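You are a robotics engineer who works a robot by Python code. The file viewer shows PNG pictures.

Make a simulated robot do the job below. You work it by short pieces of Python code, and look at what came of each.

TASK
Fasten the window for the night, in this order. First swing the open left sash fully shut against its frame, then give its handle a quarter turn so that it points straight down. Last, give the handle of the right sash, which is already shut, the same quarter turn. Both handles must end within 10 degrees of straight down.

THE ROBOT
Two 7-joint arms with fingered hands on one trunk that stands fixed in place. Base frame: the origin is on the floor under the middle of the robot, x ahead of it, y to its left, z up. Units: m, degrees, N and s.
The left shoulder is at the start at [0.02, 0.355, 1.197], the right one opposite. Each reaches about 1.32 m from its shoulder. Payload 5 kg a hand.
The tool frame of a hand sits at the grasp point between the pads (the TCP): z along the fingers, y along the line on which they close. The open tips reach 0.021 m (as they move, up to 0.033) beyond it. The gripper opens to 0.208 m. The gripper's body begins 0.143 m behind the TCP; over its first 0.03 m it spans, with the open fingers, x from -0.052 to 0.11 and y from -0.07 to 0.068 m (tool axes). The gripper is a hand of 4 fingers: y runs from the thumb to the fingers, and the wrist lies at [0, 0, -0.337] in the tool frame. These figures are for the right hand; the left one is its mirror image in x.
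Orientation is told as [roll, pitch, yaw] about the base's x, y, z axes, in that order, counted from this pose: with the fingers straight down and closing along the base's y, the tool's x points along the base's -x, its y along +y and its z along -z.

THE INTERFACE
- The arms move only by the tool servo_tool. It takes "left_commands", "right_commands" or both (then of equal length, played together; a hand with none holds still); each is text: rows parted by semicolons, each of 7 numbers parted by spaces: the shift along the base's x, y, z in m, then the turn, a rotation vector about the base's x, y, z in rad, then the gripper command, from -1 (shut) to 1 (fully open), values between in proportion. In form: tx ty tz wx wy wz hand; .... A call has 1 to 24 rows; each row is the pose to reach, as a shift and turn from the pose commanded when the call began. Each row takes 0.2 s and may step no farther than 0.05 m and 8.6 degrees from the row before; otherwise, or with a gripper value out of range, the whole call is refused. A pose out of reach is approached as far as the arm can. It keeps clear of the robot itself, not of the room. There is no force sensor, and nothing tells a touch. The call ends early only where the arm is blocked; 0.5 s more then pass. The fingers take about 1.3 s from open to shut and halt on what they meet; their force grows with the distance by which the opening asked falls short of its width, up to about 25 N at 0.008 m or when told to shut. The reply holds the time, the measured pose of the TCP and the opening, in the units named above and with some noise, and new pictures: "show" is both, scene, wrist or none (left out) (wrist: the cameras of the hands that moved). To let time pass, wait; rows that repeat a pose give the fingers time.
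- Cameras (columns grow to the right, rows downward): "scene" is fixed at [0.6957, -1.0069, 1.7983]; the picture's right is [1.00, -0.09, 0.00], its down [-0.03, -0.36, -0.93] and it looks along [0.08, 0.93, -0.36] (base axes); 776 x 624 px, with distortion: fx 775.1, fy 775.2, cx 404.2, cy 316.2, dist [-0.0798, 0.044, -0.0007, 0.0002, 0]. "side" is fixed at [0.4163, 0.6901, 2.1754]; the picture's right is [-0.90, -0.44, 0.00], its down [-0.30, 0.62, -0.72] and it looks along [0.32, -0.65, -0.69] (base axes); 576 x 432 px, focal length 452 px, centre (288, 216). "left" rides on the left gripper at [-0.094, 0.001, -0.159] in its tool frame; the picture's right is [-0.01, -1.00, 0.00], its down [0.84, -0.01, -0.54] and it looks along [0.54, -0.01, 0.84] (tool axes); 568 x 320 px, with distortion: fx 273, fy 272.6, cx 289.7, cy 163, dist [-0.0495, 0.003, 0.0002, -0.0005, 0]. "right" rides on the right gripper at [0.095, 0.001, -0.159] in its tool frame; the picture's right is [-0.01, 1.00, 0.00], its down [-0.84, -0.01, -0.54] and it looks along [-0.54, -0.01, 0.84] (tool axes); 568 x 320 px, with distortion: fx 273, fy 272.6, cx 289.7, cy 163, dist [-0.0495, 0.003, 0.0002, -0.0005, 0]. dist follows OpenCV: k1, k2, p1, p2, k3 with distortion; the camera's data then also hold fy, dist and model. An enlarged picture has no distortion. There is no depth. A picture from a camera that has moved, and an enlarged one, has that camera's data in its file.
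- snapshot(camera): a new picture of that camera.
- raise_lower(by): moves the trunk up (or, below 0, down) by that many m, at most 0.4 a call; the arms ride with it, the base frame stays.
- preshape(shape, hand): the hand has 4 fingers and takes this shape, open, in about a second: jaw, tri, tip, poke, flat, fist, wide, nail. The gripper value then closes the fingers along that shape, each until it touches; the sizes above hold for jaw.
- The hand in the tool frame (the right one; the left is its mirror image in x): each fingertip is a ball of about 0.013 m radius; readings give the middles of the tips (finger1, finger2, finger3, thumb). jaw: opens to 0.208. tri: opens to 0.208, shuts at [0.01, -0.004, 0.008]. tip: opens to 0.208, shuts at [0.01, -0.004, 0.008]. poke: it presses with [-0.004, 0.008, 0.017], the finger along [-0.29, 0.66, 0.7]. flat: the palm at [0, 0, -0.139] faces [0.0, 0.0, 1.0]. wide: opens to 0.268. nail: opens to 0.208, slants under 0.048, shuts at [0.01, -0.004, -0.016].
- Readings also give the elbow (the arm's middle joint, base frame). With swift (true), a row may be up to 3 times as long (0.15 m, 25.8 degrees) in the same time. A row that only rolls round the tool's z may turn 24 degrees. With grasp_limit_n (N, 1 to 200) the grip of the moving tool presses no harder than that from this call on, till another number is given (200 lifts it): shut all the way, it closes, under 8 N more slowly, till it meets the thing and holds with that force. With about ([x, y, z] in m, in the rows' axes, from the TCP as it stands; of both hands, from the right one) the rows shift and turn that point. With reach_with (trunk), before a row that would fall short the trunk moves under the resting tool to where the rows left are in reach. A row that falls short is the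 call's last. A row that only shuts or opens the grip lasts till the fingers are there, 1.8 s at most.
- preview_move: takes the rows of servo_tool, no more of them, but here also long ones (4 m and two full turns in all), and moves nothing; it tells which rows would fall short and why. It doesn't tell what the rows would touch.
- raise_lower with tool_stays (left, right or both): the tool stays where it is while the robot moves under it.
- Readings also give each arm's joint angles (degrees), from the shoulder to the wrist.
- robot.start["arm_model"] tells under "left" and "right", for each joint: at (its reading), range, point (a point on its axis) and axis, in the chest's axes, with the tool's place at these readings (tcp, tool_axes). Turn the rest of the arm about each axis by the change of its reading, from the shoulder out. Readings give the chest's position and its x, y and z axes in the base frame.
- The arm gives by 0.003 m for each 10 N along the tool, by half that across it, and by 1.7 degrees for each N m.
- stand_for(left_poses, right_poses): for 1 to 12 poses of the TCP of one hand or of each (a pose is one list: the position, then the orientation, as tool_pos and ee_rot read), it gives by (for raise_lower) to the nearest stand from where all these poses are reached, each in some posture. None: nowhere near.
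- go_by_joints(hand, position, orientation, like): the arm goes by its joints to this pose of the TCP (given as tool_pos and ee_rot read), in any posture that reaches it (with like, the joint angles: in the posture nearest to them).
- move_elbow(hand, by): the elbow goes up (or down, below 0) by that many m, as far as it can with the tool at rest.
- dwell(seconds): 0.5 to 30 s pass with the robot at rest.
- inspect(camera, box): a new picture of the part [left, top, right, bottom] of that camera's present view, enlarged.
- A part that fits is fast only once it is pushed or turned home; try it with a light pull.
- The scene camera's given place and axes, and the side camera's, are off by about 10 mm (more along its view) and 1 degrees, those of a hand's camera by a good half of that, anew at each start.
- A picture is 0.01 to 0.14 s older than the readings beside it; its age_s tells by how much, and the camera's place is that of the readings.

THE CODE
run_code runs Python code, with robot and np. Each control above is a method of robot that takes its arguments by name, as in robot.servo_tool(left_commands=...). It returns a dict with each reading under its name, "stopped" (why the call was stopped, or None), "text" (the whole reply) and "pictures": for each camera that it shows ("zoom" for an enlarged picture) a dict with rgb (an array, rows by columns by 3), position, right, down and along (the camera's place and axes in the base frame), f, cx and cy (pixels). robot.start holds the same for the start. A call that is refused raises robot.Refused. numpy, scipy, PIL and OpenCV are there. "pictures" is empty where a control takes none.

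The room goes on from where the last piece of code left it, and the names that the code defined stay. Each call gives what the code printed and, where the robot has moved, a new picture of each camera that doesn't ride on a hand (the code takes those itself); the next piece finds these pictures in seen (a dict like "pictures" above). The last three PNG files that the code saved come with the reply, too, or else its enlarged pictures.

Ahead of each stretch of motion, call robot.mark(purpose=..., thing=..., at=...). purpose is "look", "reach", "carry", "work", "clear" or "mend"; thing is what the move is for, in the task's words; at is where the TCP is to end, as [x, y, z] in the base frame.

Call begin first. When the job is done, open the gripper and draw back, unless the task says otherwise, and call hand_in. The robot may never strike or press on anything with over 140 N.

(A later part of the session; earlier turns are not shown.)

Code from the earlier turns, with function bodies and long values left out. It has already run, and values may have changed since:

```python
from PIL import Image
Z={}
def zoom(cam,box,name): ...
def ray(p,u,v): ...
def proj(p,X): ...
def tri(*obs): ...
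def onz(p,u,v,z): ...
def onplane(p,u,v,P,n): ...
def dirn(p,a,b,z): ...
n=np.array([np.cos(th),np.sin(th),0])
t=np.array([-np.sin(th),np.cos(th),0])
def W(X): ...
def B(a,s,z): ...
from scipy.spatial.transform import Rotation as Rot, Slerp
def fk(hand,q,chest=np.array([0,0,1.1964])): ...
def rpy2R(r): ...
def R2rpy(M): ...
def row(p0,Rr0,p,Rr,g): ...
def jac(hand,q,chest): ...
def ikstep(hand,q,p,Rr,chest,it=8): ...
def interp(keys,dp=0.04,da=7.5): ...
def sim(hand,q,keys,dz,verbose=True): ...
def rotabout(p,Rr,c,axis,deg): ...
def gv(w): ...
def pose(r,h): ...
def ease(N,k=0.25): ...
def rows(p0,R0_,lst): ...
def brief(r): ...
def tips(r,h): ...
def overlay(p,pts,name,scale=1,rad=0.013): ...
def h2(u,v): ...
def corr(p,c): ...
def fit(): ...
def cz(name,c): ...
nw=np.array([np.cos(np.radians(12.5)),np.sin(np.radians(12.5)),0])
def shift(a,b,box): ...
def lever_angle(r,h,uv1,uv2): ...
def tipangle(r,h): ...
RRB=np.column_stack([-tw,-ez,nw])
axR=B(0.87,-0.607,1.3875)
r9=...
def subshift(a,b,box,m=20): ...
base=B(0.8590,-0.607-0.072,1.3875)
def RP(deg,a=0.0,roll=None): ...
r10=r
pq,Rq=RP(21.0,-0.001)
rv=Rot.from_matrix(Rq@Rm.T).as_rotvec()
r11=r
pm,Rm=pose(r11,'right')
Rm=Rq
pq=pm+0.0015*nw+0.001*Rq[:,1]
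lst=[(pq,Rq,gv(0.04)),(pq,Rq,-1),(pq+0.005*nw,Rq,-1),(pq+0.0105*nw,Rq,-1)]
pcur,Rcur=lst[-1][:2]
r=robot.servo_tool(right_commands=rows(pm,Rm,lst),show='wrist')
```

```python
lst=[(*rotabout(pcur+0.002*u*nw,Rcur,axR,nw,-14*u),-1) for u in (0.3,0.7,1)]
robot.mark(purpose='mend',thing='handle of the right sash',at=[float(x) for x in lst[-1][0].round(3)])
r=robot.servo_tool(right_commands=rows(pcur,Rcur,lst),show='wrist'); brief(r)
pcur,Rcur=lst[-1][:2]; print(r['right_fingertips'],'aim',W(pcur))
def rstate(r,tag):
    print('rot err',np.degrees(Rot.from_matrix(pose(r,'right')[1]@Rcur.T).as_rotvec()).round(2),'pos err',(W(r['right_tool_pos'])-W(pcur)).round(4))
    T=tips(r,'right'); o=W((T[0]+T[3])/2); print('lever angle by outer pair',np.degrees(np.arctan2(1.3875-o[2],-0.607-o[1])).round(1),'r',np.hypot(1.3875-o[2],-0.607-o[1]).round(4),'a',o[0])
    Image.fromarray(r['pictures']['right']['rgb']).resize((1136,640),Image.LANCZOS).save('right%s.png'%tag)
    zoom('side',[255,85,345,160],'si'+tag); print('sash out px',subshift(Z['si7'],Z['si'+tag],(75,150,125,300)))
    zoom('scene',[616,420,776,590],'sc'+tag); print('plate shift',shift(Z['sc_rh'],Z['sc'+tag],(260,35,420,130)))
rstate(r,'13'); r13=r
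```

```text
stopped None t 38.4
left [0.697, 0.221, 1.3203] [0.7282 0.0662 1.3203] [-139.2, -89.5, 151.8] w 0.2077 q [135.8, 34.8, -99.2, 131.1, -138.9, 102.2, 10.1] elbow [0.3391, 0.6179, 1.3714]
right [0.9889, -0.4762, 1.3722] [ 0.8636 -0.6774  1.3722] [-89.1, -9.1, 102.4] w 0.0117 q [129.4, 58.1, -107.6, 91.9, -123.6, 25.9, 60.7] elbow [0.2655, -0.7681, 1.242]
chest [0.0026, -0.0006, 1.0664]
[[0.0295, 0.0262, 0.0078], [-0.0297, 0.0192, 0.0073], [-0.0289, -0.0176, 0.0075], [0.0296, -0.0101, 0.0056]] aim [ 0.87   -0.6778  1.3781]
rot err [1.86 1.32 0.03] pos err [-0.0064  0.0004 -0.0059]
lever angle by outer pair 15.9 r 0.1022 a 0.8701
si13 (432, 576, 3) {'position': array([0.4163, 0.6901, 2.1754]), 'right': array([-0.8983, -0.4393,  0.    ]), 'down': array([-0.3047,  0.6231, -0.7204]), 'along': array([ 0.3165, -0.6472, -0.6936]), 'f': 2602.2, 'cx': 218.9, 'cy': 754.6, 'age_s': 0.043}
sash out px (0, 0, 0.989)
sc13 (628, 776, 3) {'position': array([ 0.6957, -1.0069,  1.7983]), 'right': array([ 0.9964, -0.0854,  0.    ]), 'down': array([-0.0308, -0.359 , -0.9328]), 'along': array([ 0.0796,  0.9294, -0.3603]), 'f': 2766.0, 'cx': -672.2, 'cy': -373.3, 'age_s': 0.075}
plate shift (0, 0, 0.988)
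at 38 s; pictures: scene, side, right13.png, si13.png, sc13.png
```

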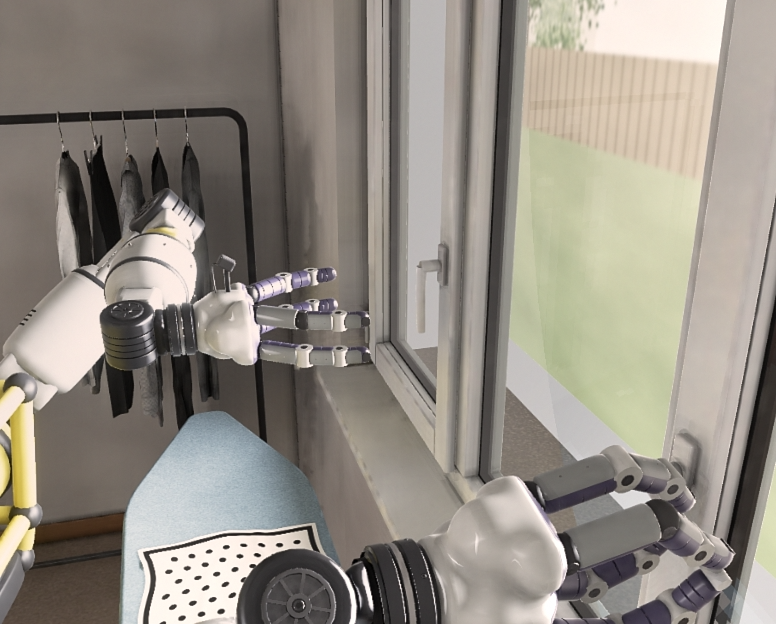

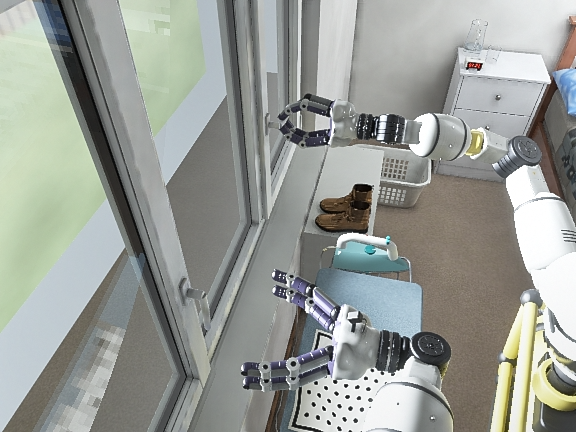

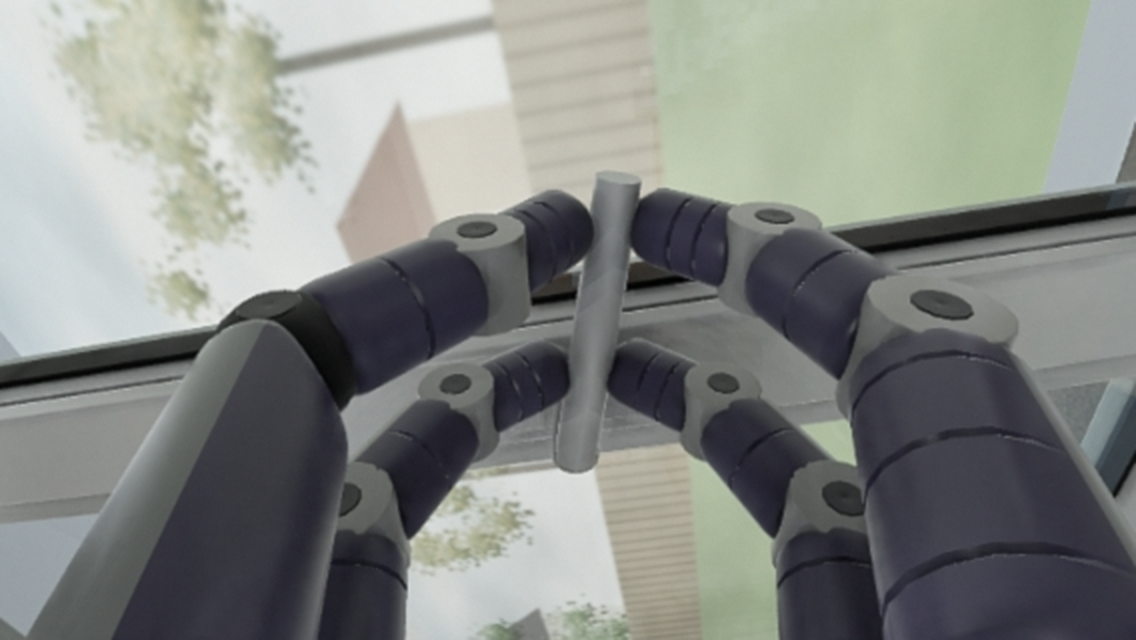

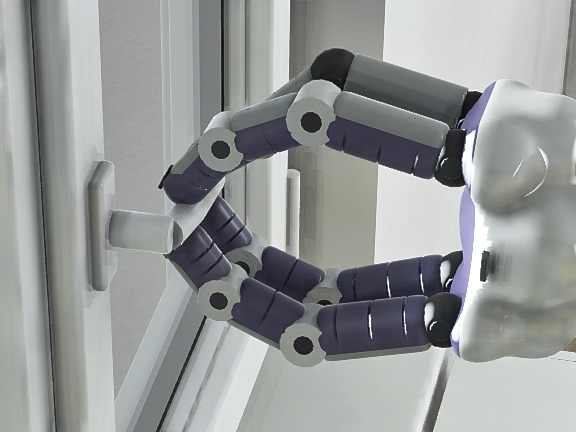

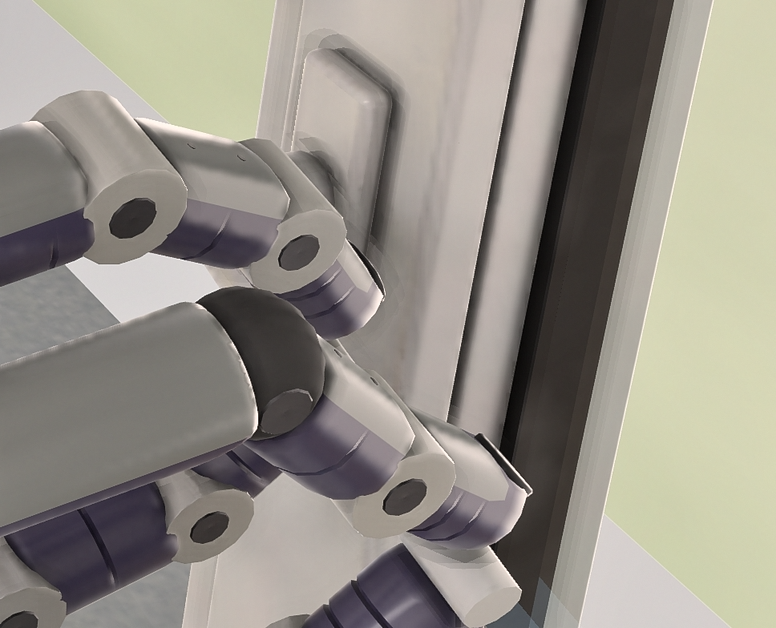

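```python
cmd_deg=7.0
def turn_to(deg,N,push=0.0,k=0.25):
    global pcur,Rcur,cmd_deg,r
    lst=[(*rotabout(pcur+push*min(1,3*u)*nw,Rcur,axR,nw,(deg-cmd_deg)*u),-1) for u in ease(N,k)]
    robot.mark(purpose='work',thing='handle of the right sash',at=[float(x) for x in lst[-1][0].round(3)])
    r=robot.servo_tool(right_commands=rows(pcur,Rcur,lst),show='wrist'); brief(r)
    pcur,Rcur=lst[-1][:2]; cmd_deg=deg; print(r['right_fingertips'],'aim',W(pcur))
turn_to(38,6,0.002); rstate(r,'14'); r14=r
```

```text
stopped None t 40.1
left [0.695, 0.2209, 1.3217] [0.7262 0.0665 1.3217] [-141.4, -89.4, 154.0] w 0.2077 q [135.9, 34.9, -99.1, 131.1, -138.8, 102.1, 10.0] elbow [0.3389, 0.6167, 1.3734]
right [0.9851, -0.4704, 1.3521] [ 0.8611 -0.671   1.3521] [-90.8, -35.3, 101.6] w 0.0143 q [119.6, 59.5, -96.5, 95.1, -133.4, 30.4, 91.2] elbow [0.2781, -0.7777, 1.2001]
chest [0.001, -0.0002, 1.0655]
[[0.0288, 0.014, 0.0066], [-0.0292, 0.0215, 0.0086], [-0.0288, -0.0148, 0.0078], [0.0273, -0.0214, 0.0094]] aim [ 0.872  -0.6629  1.343 ]
rot err [-2.51 -1.19 -1.38] pos err [-0.0109 -0.0081  0.0091]
lever angle by outer pair 28.5 r 0.1015 a 0.8687
si14 (432, 576, 3) {'position': array([0.4163, 0.6901, 2.1754]), 'right': array([-0.8983, -0.4393,  0.    ]), 'down': array([-0.3047,  0.6231, -0.7204]), 'along': array([ 0.3165, -0.6472, -0.6936]), 'f': 2602.2, 'cx': 218.9, 'cy': 754.6, 'age_s': 0.073}
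sash out px (0, 0, 0.981)
sc14 (628, 776, 3) {'position': array([ 0.6957, -1.0069,  1.7983]), 'right': array([ 0.9964, -0.0854,  0.    ]), 'down': array([-0.0308, -0.359 , -0.9328]), 'along': array([ 0.0796,  0.9294, -0.3603]), 'f': 2766.0, 'cx': -672.2, 'cy': -373.3, 'age_s': 0.105}
plate shift (0, 0, 0.992)
at 40 s; pictures: scene, side, right14.png, si14.png, sc14.png
```

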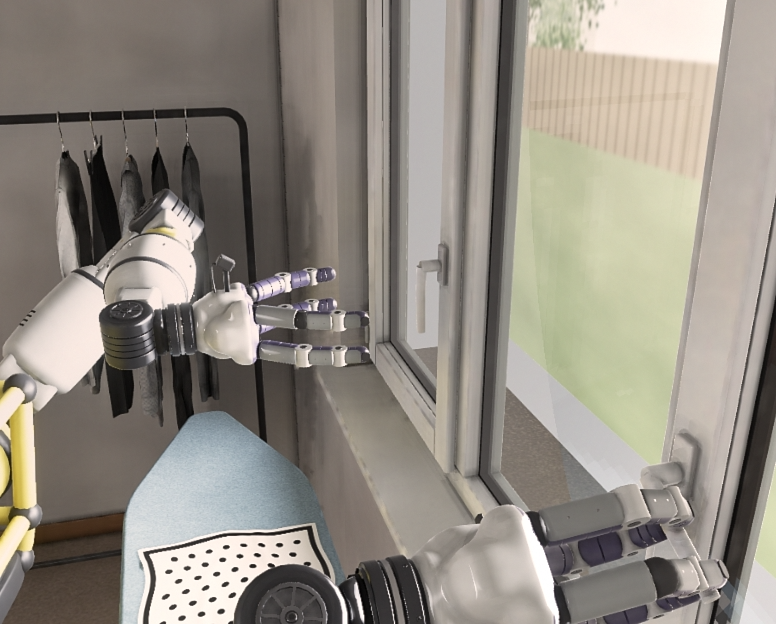

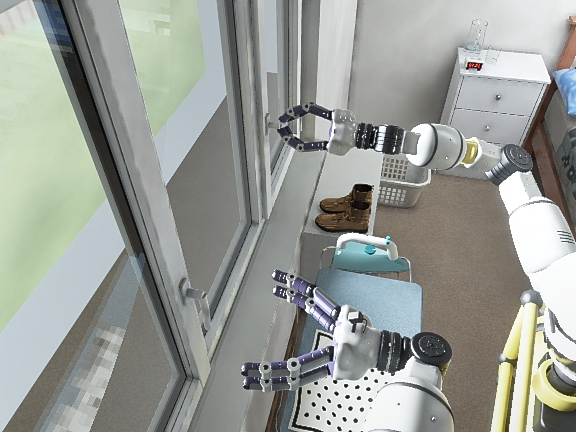

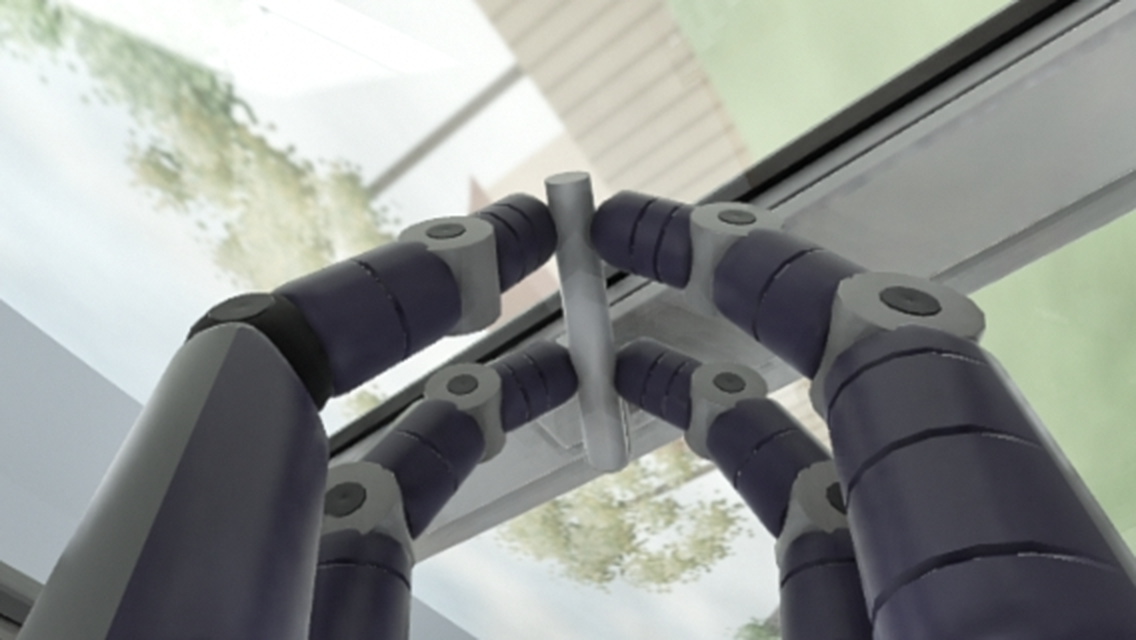

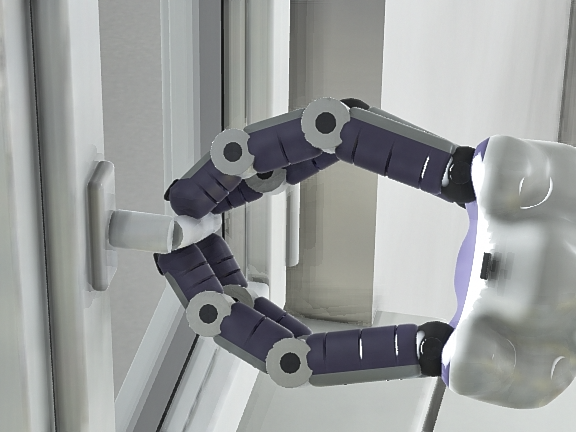

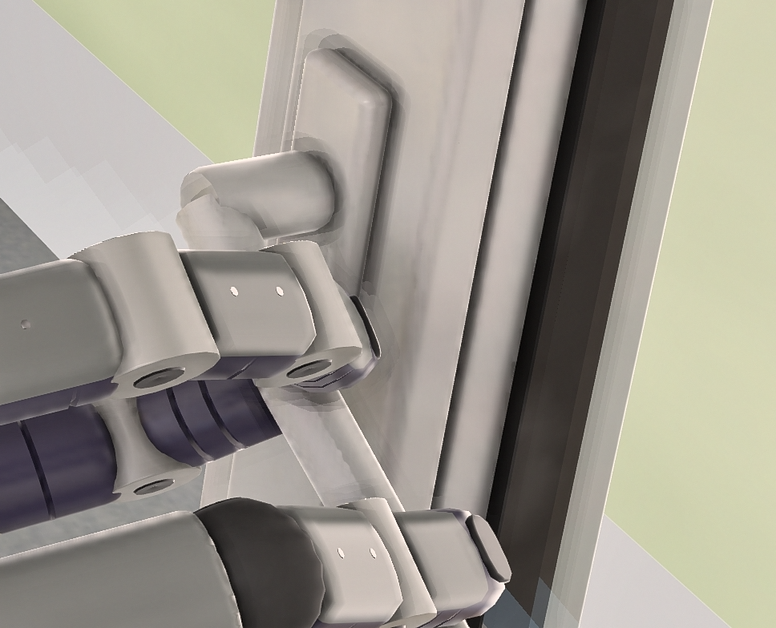

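```python
turn_to(99,11); rstate(r,'15'); r15=r
```

```text
stopped None t 42.7
left [0.6969, 0.2203, 1.3205] [0.7279 0.0655 1.3205] [-144.2, -89.4, 156.5] w 0.2077 q [135.6, 34.8, -99.2, 131.2, -139.1, 102.2, 10.2] elbow [0.3387, 0.6173, 1.3761]
right [0.9725, -0.408, 1.3148] [ 0.8622 -0.6073  1.3148] [82.3, -83.4, -71.1] w 0.0145 q [103.3, 57.4, -77.2, 101.4, -140.2, 41.5, 152.0] elbow [0.3195, -0.7657, 1.1424]
chest [0.0037, -0.0013, 1.0689]
[[0.0286, 0.0126, 0.0051], [-0.0292, 0.0215, 0.0086], [-0.0288, -0.0148, 0.0078], [0.0286, -0.0222, 0.0087]] aim [ 0.8718 -0.5952  1.3171]
rot err [-2.59  0.36 -1.23] pos err [-0.0096 -0.0121 -0.0023]
lever angle by outer pair 88.9 r 0.1018 a 0.8686
si15 (432, 576, 3) {'position': array([0.4163, 0.6901, 2.1754]), 'right': array([-0.8983, -0.4393,  0.    ]), 'down': array([-0.3047,  0.6231, -0.7204]), 'along': array([ 0.3165, -0.6472, -0.6936]), 'f': 2602.2, 'cx': 218.9, 'cy': 754.6, 'age_s': 0.068}
sash out px (0, 0, 0.973)
sc15 (628, 776, 3) {'position': array([ 0.6957, -1.0069,  1.7983]), 'right': array([ 0.9964, -0.0854,  0.    ]), 'down': array([-0.0308, -0.359 , -0.9328]), 'along': array([ 0.0796,  0.9294, -0.3603]), 'f': 2766.0, 'cx': -672.2, 'cy': -373.3, 'age_s': 0.1}
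plate shift (0, 0, 0.986)
at 43 s; pictures: scene, side, right15.png, si15.png, sc15.png
```

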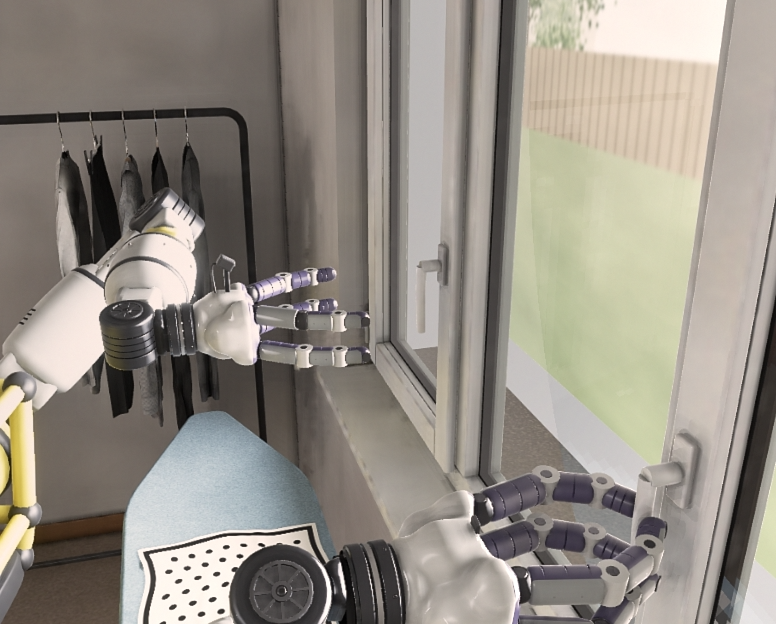

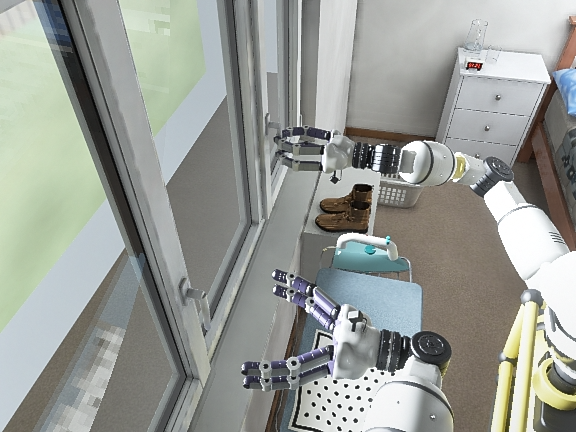

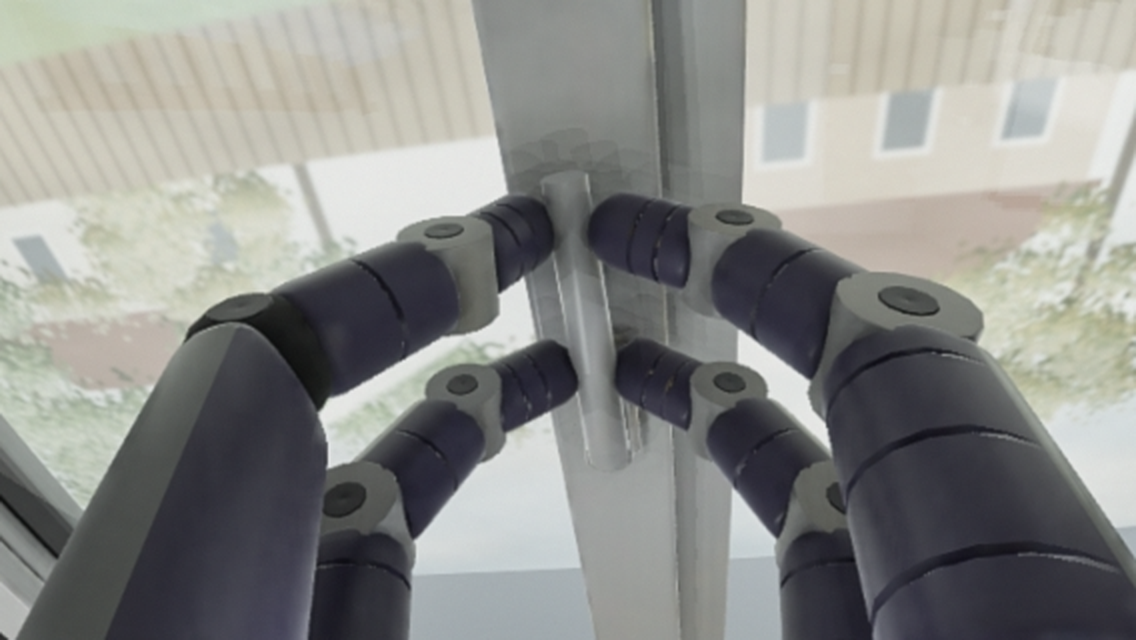

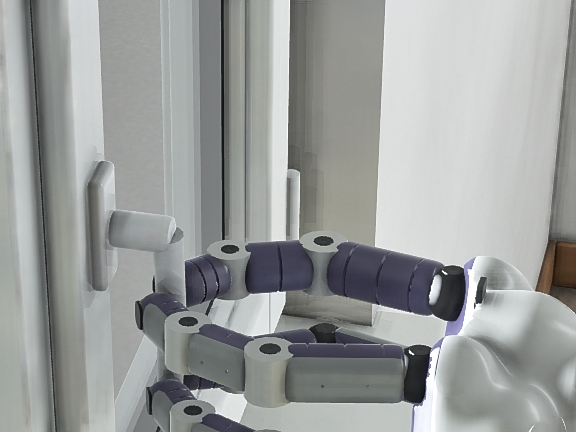

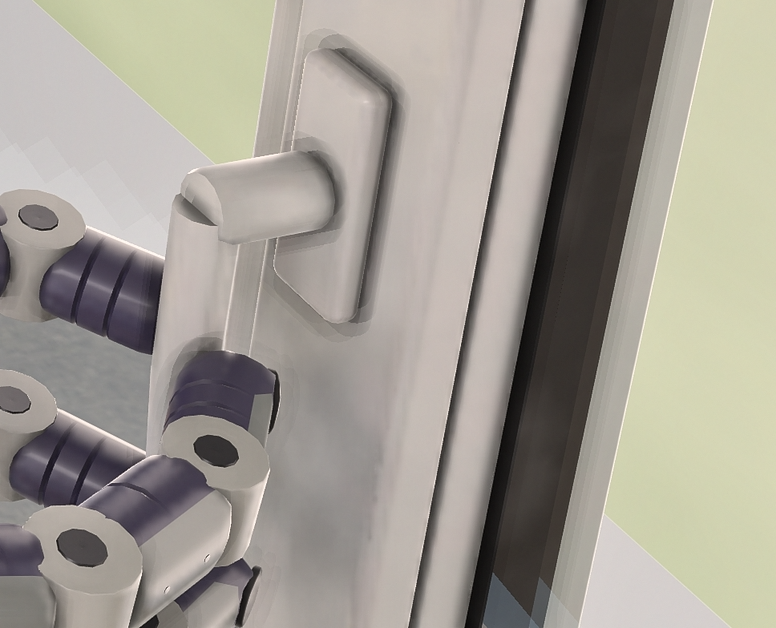

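```python
Lr=[]
for d,b,w in ((3,0.003,0.04),(6,0.007,0.07),(8,0.011,0.095),(9,0.018,0.11)):
    p_,R_=rotabout(pcur,Rcur,axR,nw,-d); Lr.append((p_-b*nw,R_,gv(w)))
pb,Rb=Lr[-1][:2]
for u in ease(8): Lr.append((pb-0.125*u*nw,Rb,min(1,gv(0.11+0.098*u))))
cmd=rows(pcur,Rcur,Lr)
pv=robot.preview_move(right_commands=cmd); print(pv['text'])
if 'fall short' not in pv['text']:
    robot.mark(purpose='clear',thing='handle of the right sash',at=[float(x) for x in Lr[-1][0].round(3)])
    r=robot.servo_tool(right_commands=cmd,show='wrist'); brief(r); r16=r
    zoom('side',[255,85,345,160],'si16'); print('right sash out px',subshift(Z['si7'],Z['si16'],(75,150,125,300)))
    zoom('scene',[616,420,776,590],'sc16'); print('right plate shift',shift(Z['sc_rh'],Z['sc16'],(260,35,420,130)))
    zoom('scene',[435,440,490,495],'sc16c'); print('left sash shift',shift(Z['sc3c'],Z['sc16c'],(40,120,260,370)))
    zoom('right',[200,100,390,260],'r16'); zoom('left',[200,0,390,160],'l16')
    Image.fromarray(np.hstack([Z['l16']['rgb'],Z['r16']['rgb']])).resize((1704,479),Image.LANCZOS).save('final.png')
```

```text
every row is in reach
right fingertips at the last pose, as now bent (base frame): [[0.844, -0.423, 1.288], [0.845, -0.415, 1.346], [0.852, -0.45, 1.346], [0.856, -0.457, 1.289]]
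stopped None t 45.5
left [0.6979, 0.2221, 1.3188] [0.7293 0.0671 1.3188] [-133.2, -89.6, 145.7] w 0.2077 q [135.6, 34.9, -99.3, 131.3, -139.2, 102.2, 10.2] elbow [0.3409, 0.6148, 1.373]
right [0.8418, -0.4366, 1.3156] [ 0.7284 -0.6072  1.3156] [150.5, -89.7, -138.1] w 0.1875 q [105.7, 70.8, -76.3, 118.0, -137.1, 43.6, 147.8] elbow [0.2175, -0.8273, 1.1283]
chest [0.0032, -0.0002, 1.0698]
si16 (432, 576, 3) {'position': array([0.4163, 0.6901, 2.1754]), 'right': array([-0.8983, -0.4393,  0.    ]), 'down': array([-0.3047,  0.6231, -0.7204]), 'along': array([ 0.3165, -0.6472, -0.6936]), 'f': 2602.2, 'cx': 218.9, 'cy': 754.6, 'age_s': 0.096}
right sash out px (0, 0, 0.97)
sc16 (628, 776, 3) {'position': array([ 0.6957, -1.0069,  1.7983]), 'right': array([ 0.9964, -0.0854,  0.    ]), 'down': array([-0.0308, -0.359 , -0.9328]), 'along': array([ 0.0796,  0.9294, -0.3603]), 'f': 2766.0, 'cx': -672.2, 'cy': -373.3, 'age_s': 0.061}
right plate shift (-1, 0, 0.989)
sc16c (628, 776, 3) {'position': array([ 0.6957, -1.0069,  1.7983]), 'right': array([ 0.9964, -0.0854,  0.    ]), 'down': array([-0.0308, -0.359 , -0.9328]), 'along': array([ 0.0796,  0.9294, -0.3603]), 'f': 8760.5, 'cx': -274.2, 'cy': -1403.0, 'age_s': 0.061}
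left sash shift (0, 1, 0.561)
r16 (319, 568, 3) {'position': array([ 0.6872, -0.4679,  1.2218]), 'right': array([-0.2159,  0.9763,  0.0172]), 'down': array([-0.5254, -0.131 ,  0.8407]), 'along': array([0.823 , 0.1724, 0.5413]), 'f': 537.3, 'cx': 273.0, 'cy': 125.3, 'age_s': 0.032}
l16 (319, 568, 3) {'position': array([0.5417, 0.1891, 1.4127]), 'right': array([ 0.2159, -0.9761,  0.0227]), 'down': array([-0.5162, -0.1339, -0.846 ]), 'along': array([ 0.8288,  0.171 , -0.5327]), 'f': 529.5, 'cx': 273.0, 'cy': 324.9, 'age_s': 0.023}
at 46 s; pictures: scene, side, r16.png, l16.png, final.png
```

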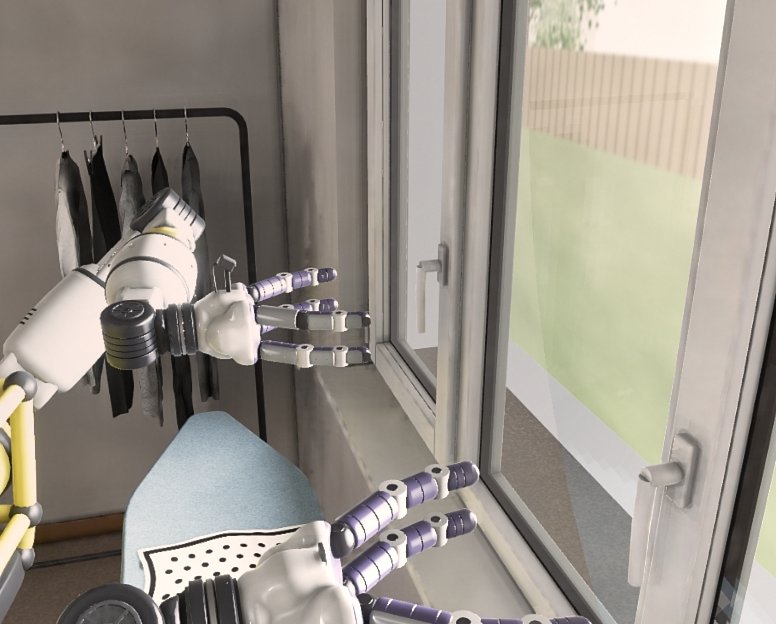

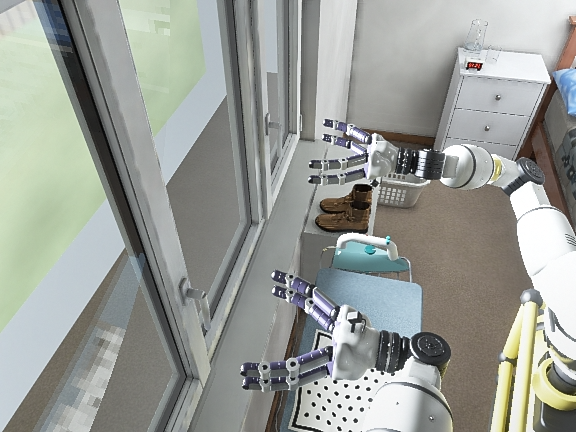

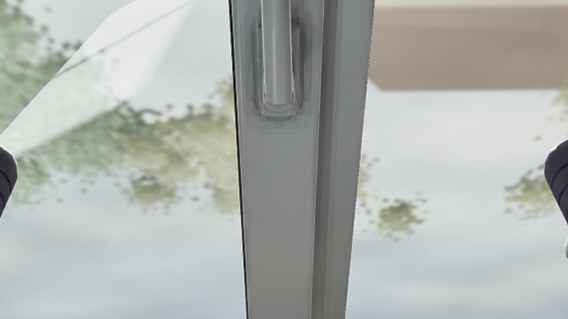

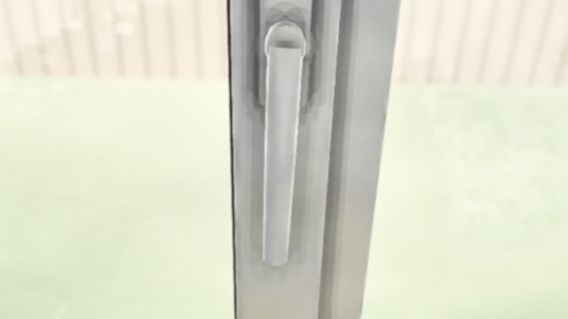

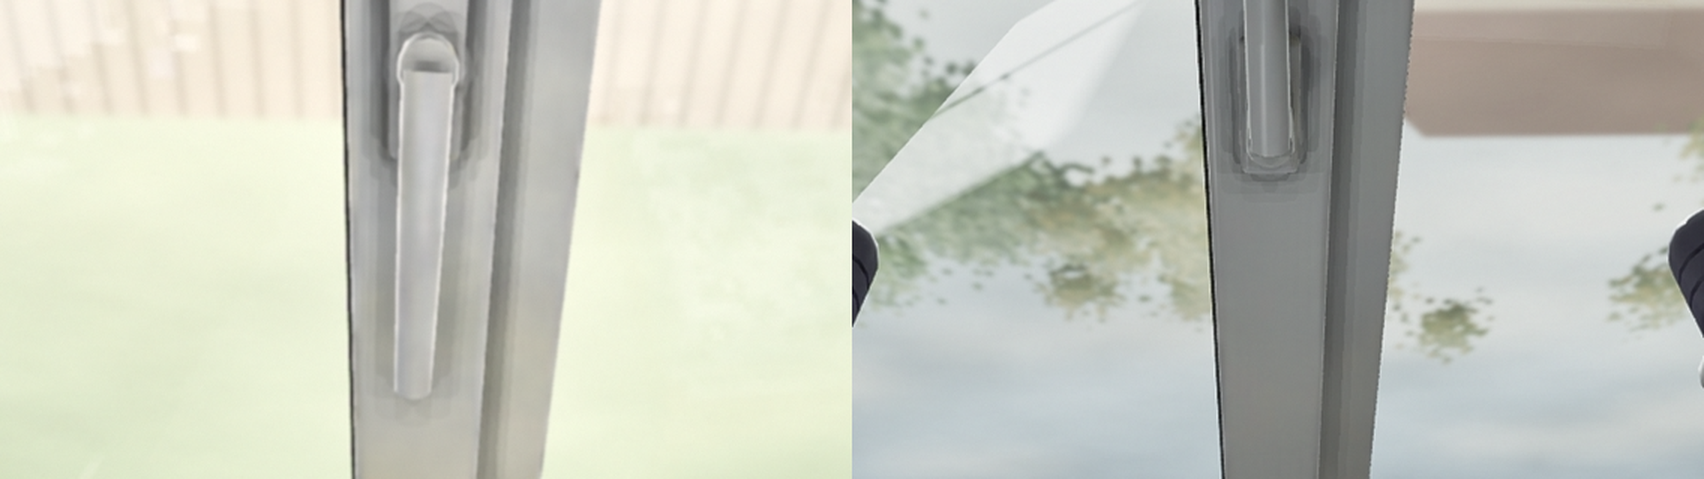

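```python
zoom('scene',[370,210,510,350],'sc17'); print('left plate shift',shift(Z['sc4'],Z['sc17'],(360,140,440,345)))
pl=cz('l16','left'); A_=onplane(pl,286,42,B(0.868,0,0),n); B_=onplane(pl,275,260,B(0.872,0,0),n); print('left deg from down',np.degrees(np.arctan2((B_-A_)@t,-(B_-A_)[2])).round(1))
zoom('right',[210,10,370,180],'r17')
s=robot.snapshot(camera='right'); print(s.get('right_gripper_width'),s.get('left_gripper_width'))
pl=cz('r17','right')
for k in (-10,0,10):
    X=B(0.872,-0.607+0.1215*np.sin(np.radians(k)),1.3875-0.1215*np.cos(np.radians(k))); print(k,proj(pl,X).round(0))
print('spindle',proj(pl,B(0.868,-0.607,1.3875)).round(0))
```

```text
sc17 (628, 776, 3) {'position': array([ 0.6957, -1.0069,  1.7983]), 'right': array([ 0.9964, -0.0854,  0.    ]), 'down': array([-0.0308, -0.359 , -0.9328]), 'along': array([ 0.0796,  0.9294, -0.3603]), 'f': 3472.0, 'cx': 227.1, 'cy': 476.9, 'age_s': 0.061}
left plate shift (0, 0, 0.982)
left deg from down 1.3
r17 (319, 568, 3) {'position': array([ 0.6872, -0.4679,  1.2218]), 'right': array([-0.2159,  0.9763,  0.0172]), 'down': array([-0.5254, -0.131 ,  0.8407]), 'along': array([0.823 , 0.1724, 0.5413]), 'f': 501.7, 'cx': 283.2, 'cy': 287.6, 'age_s': 0.032}
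None None
-10 [247.  72.]
0 [285.  68.]
10 [323.  71.]
spindle [287. 262.]
at 46 s; pictures: sc17.png, r17.png
```

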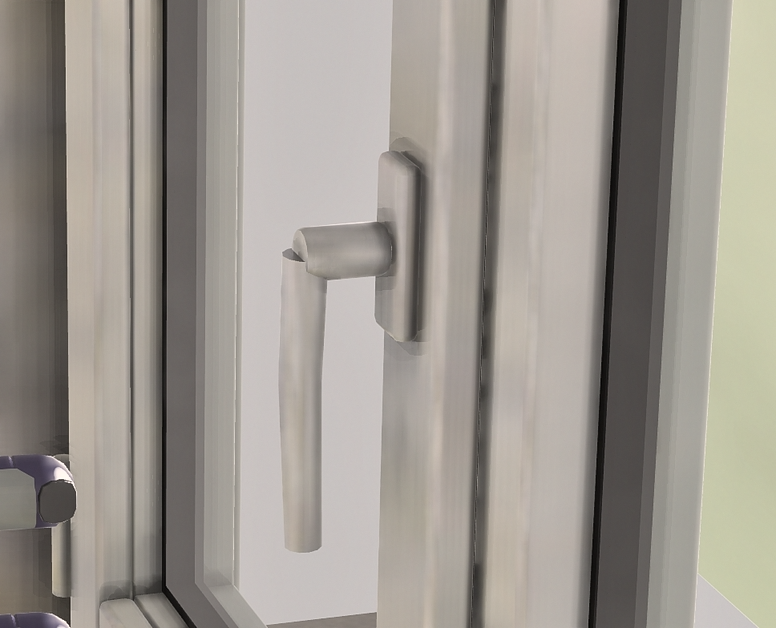

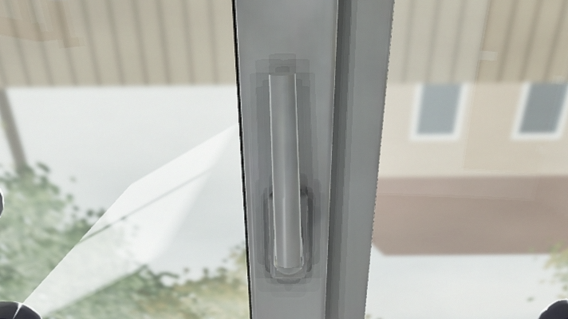

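Request:
hand_in()

```text
Handed in.
```

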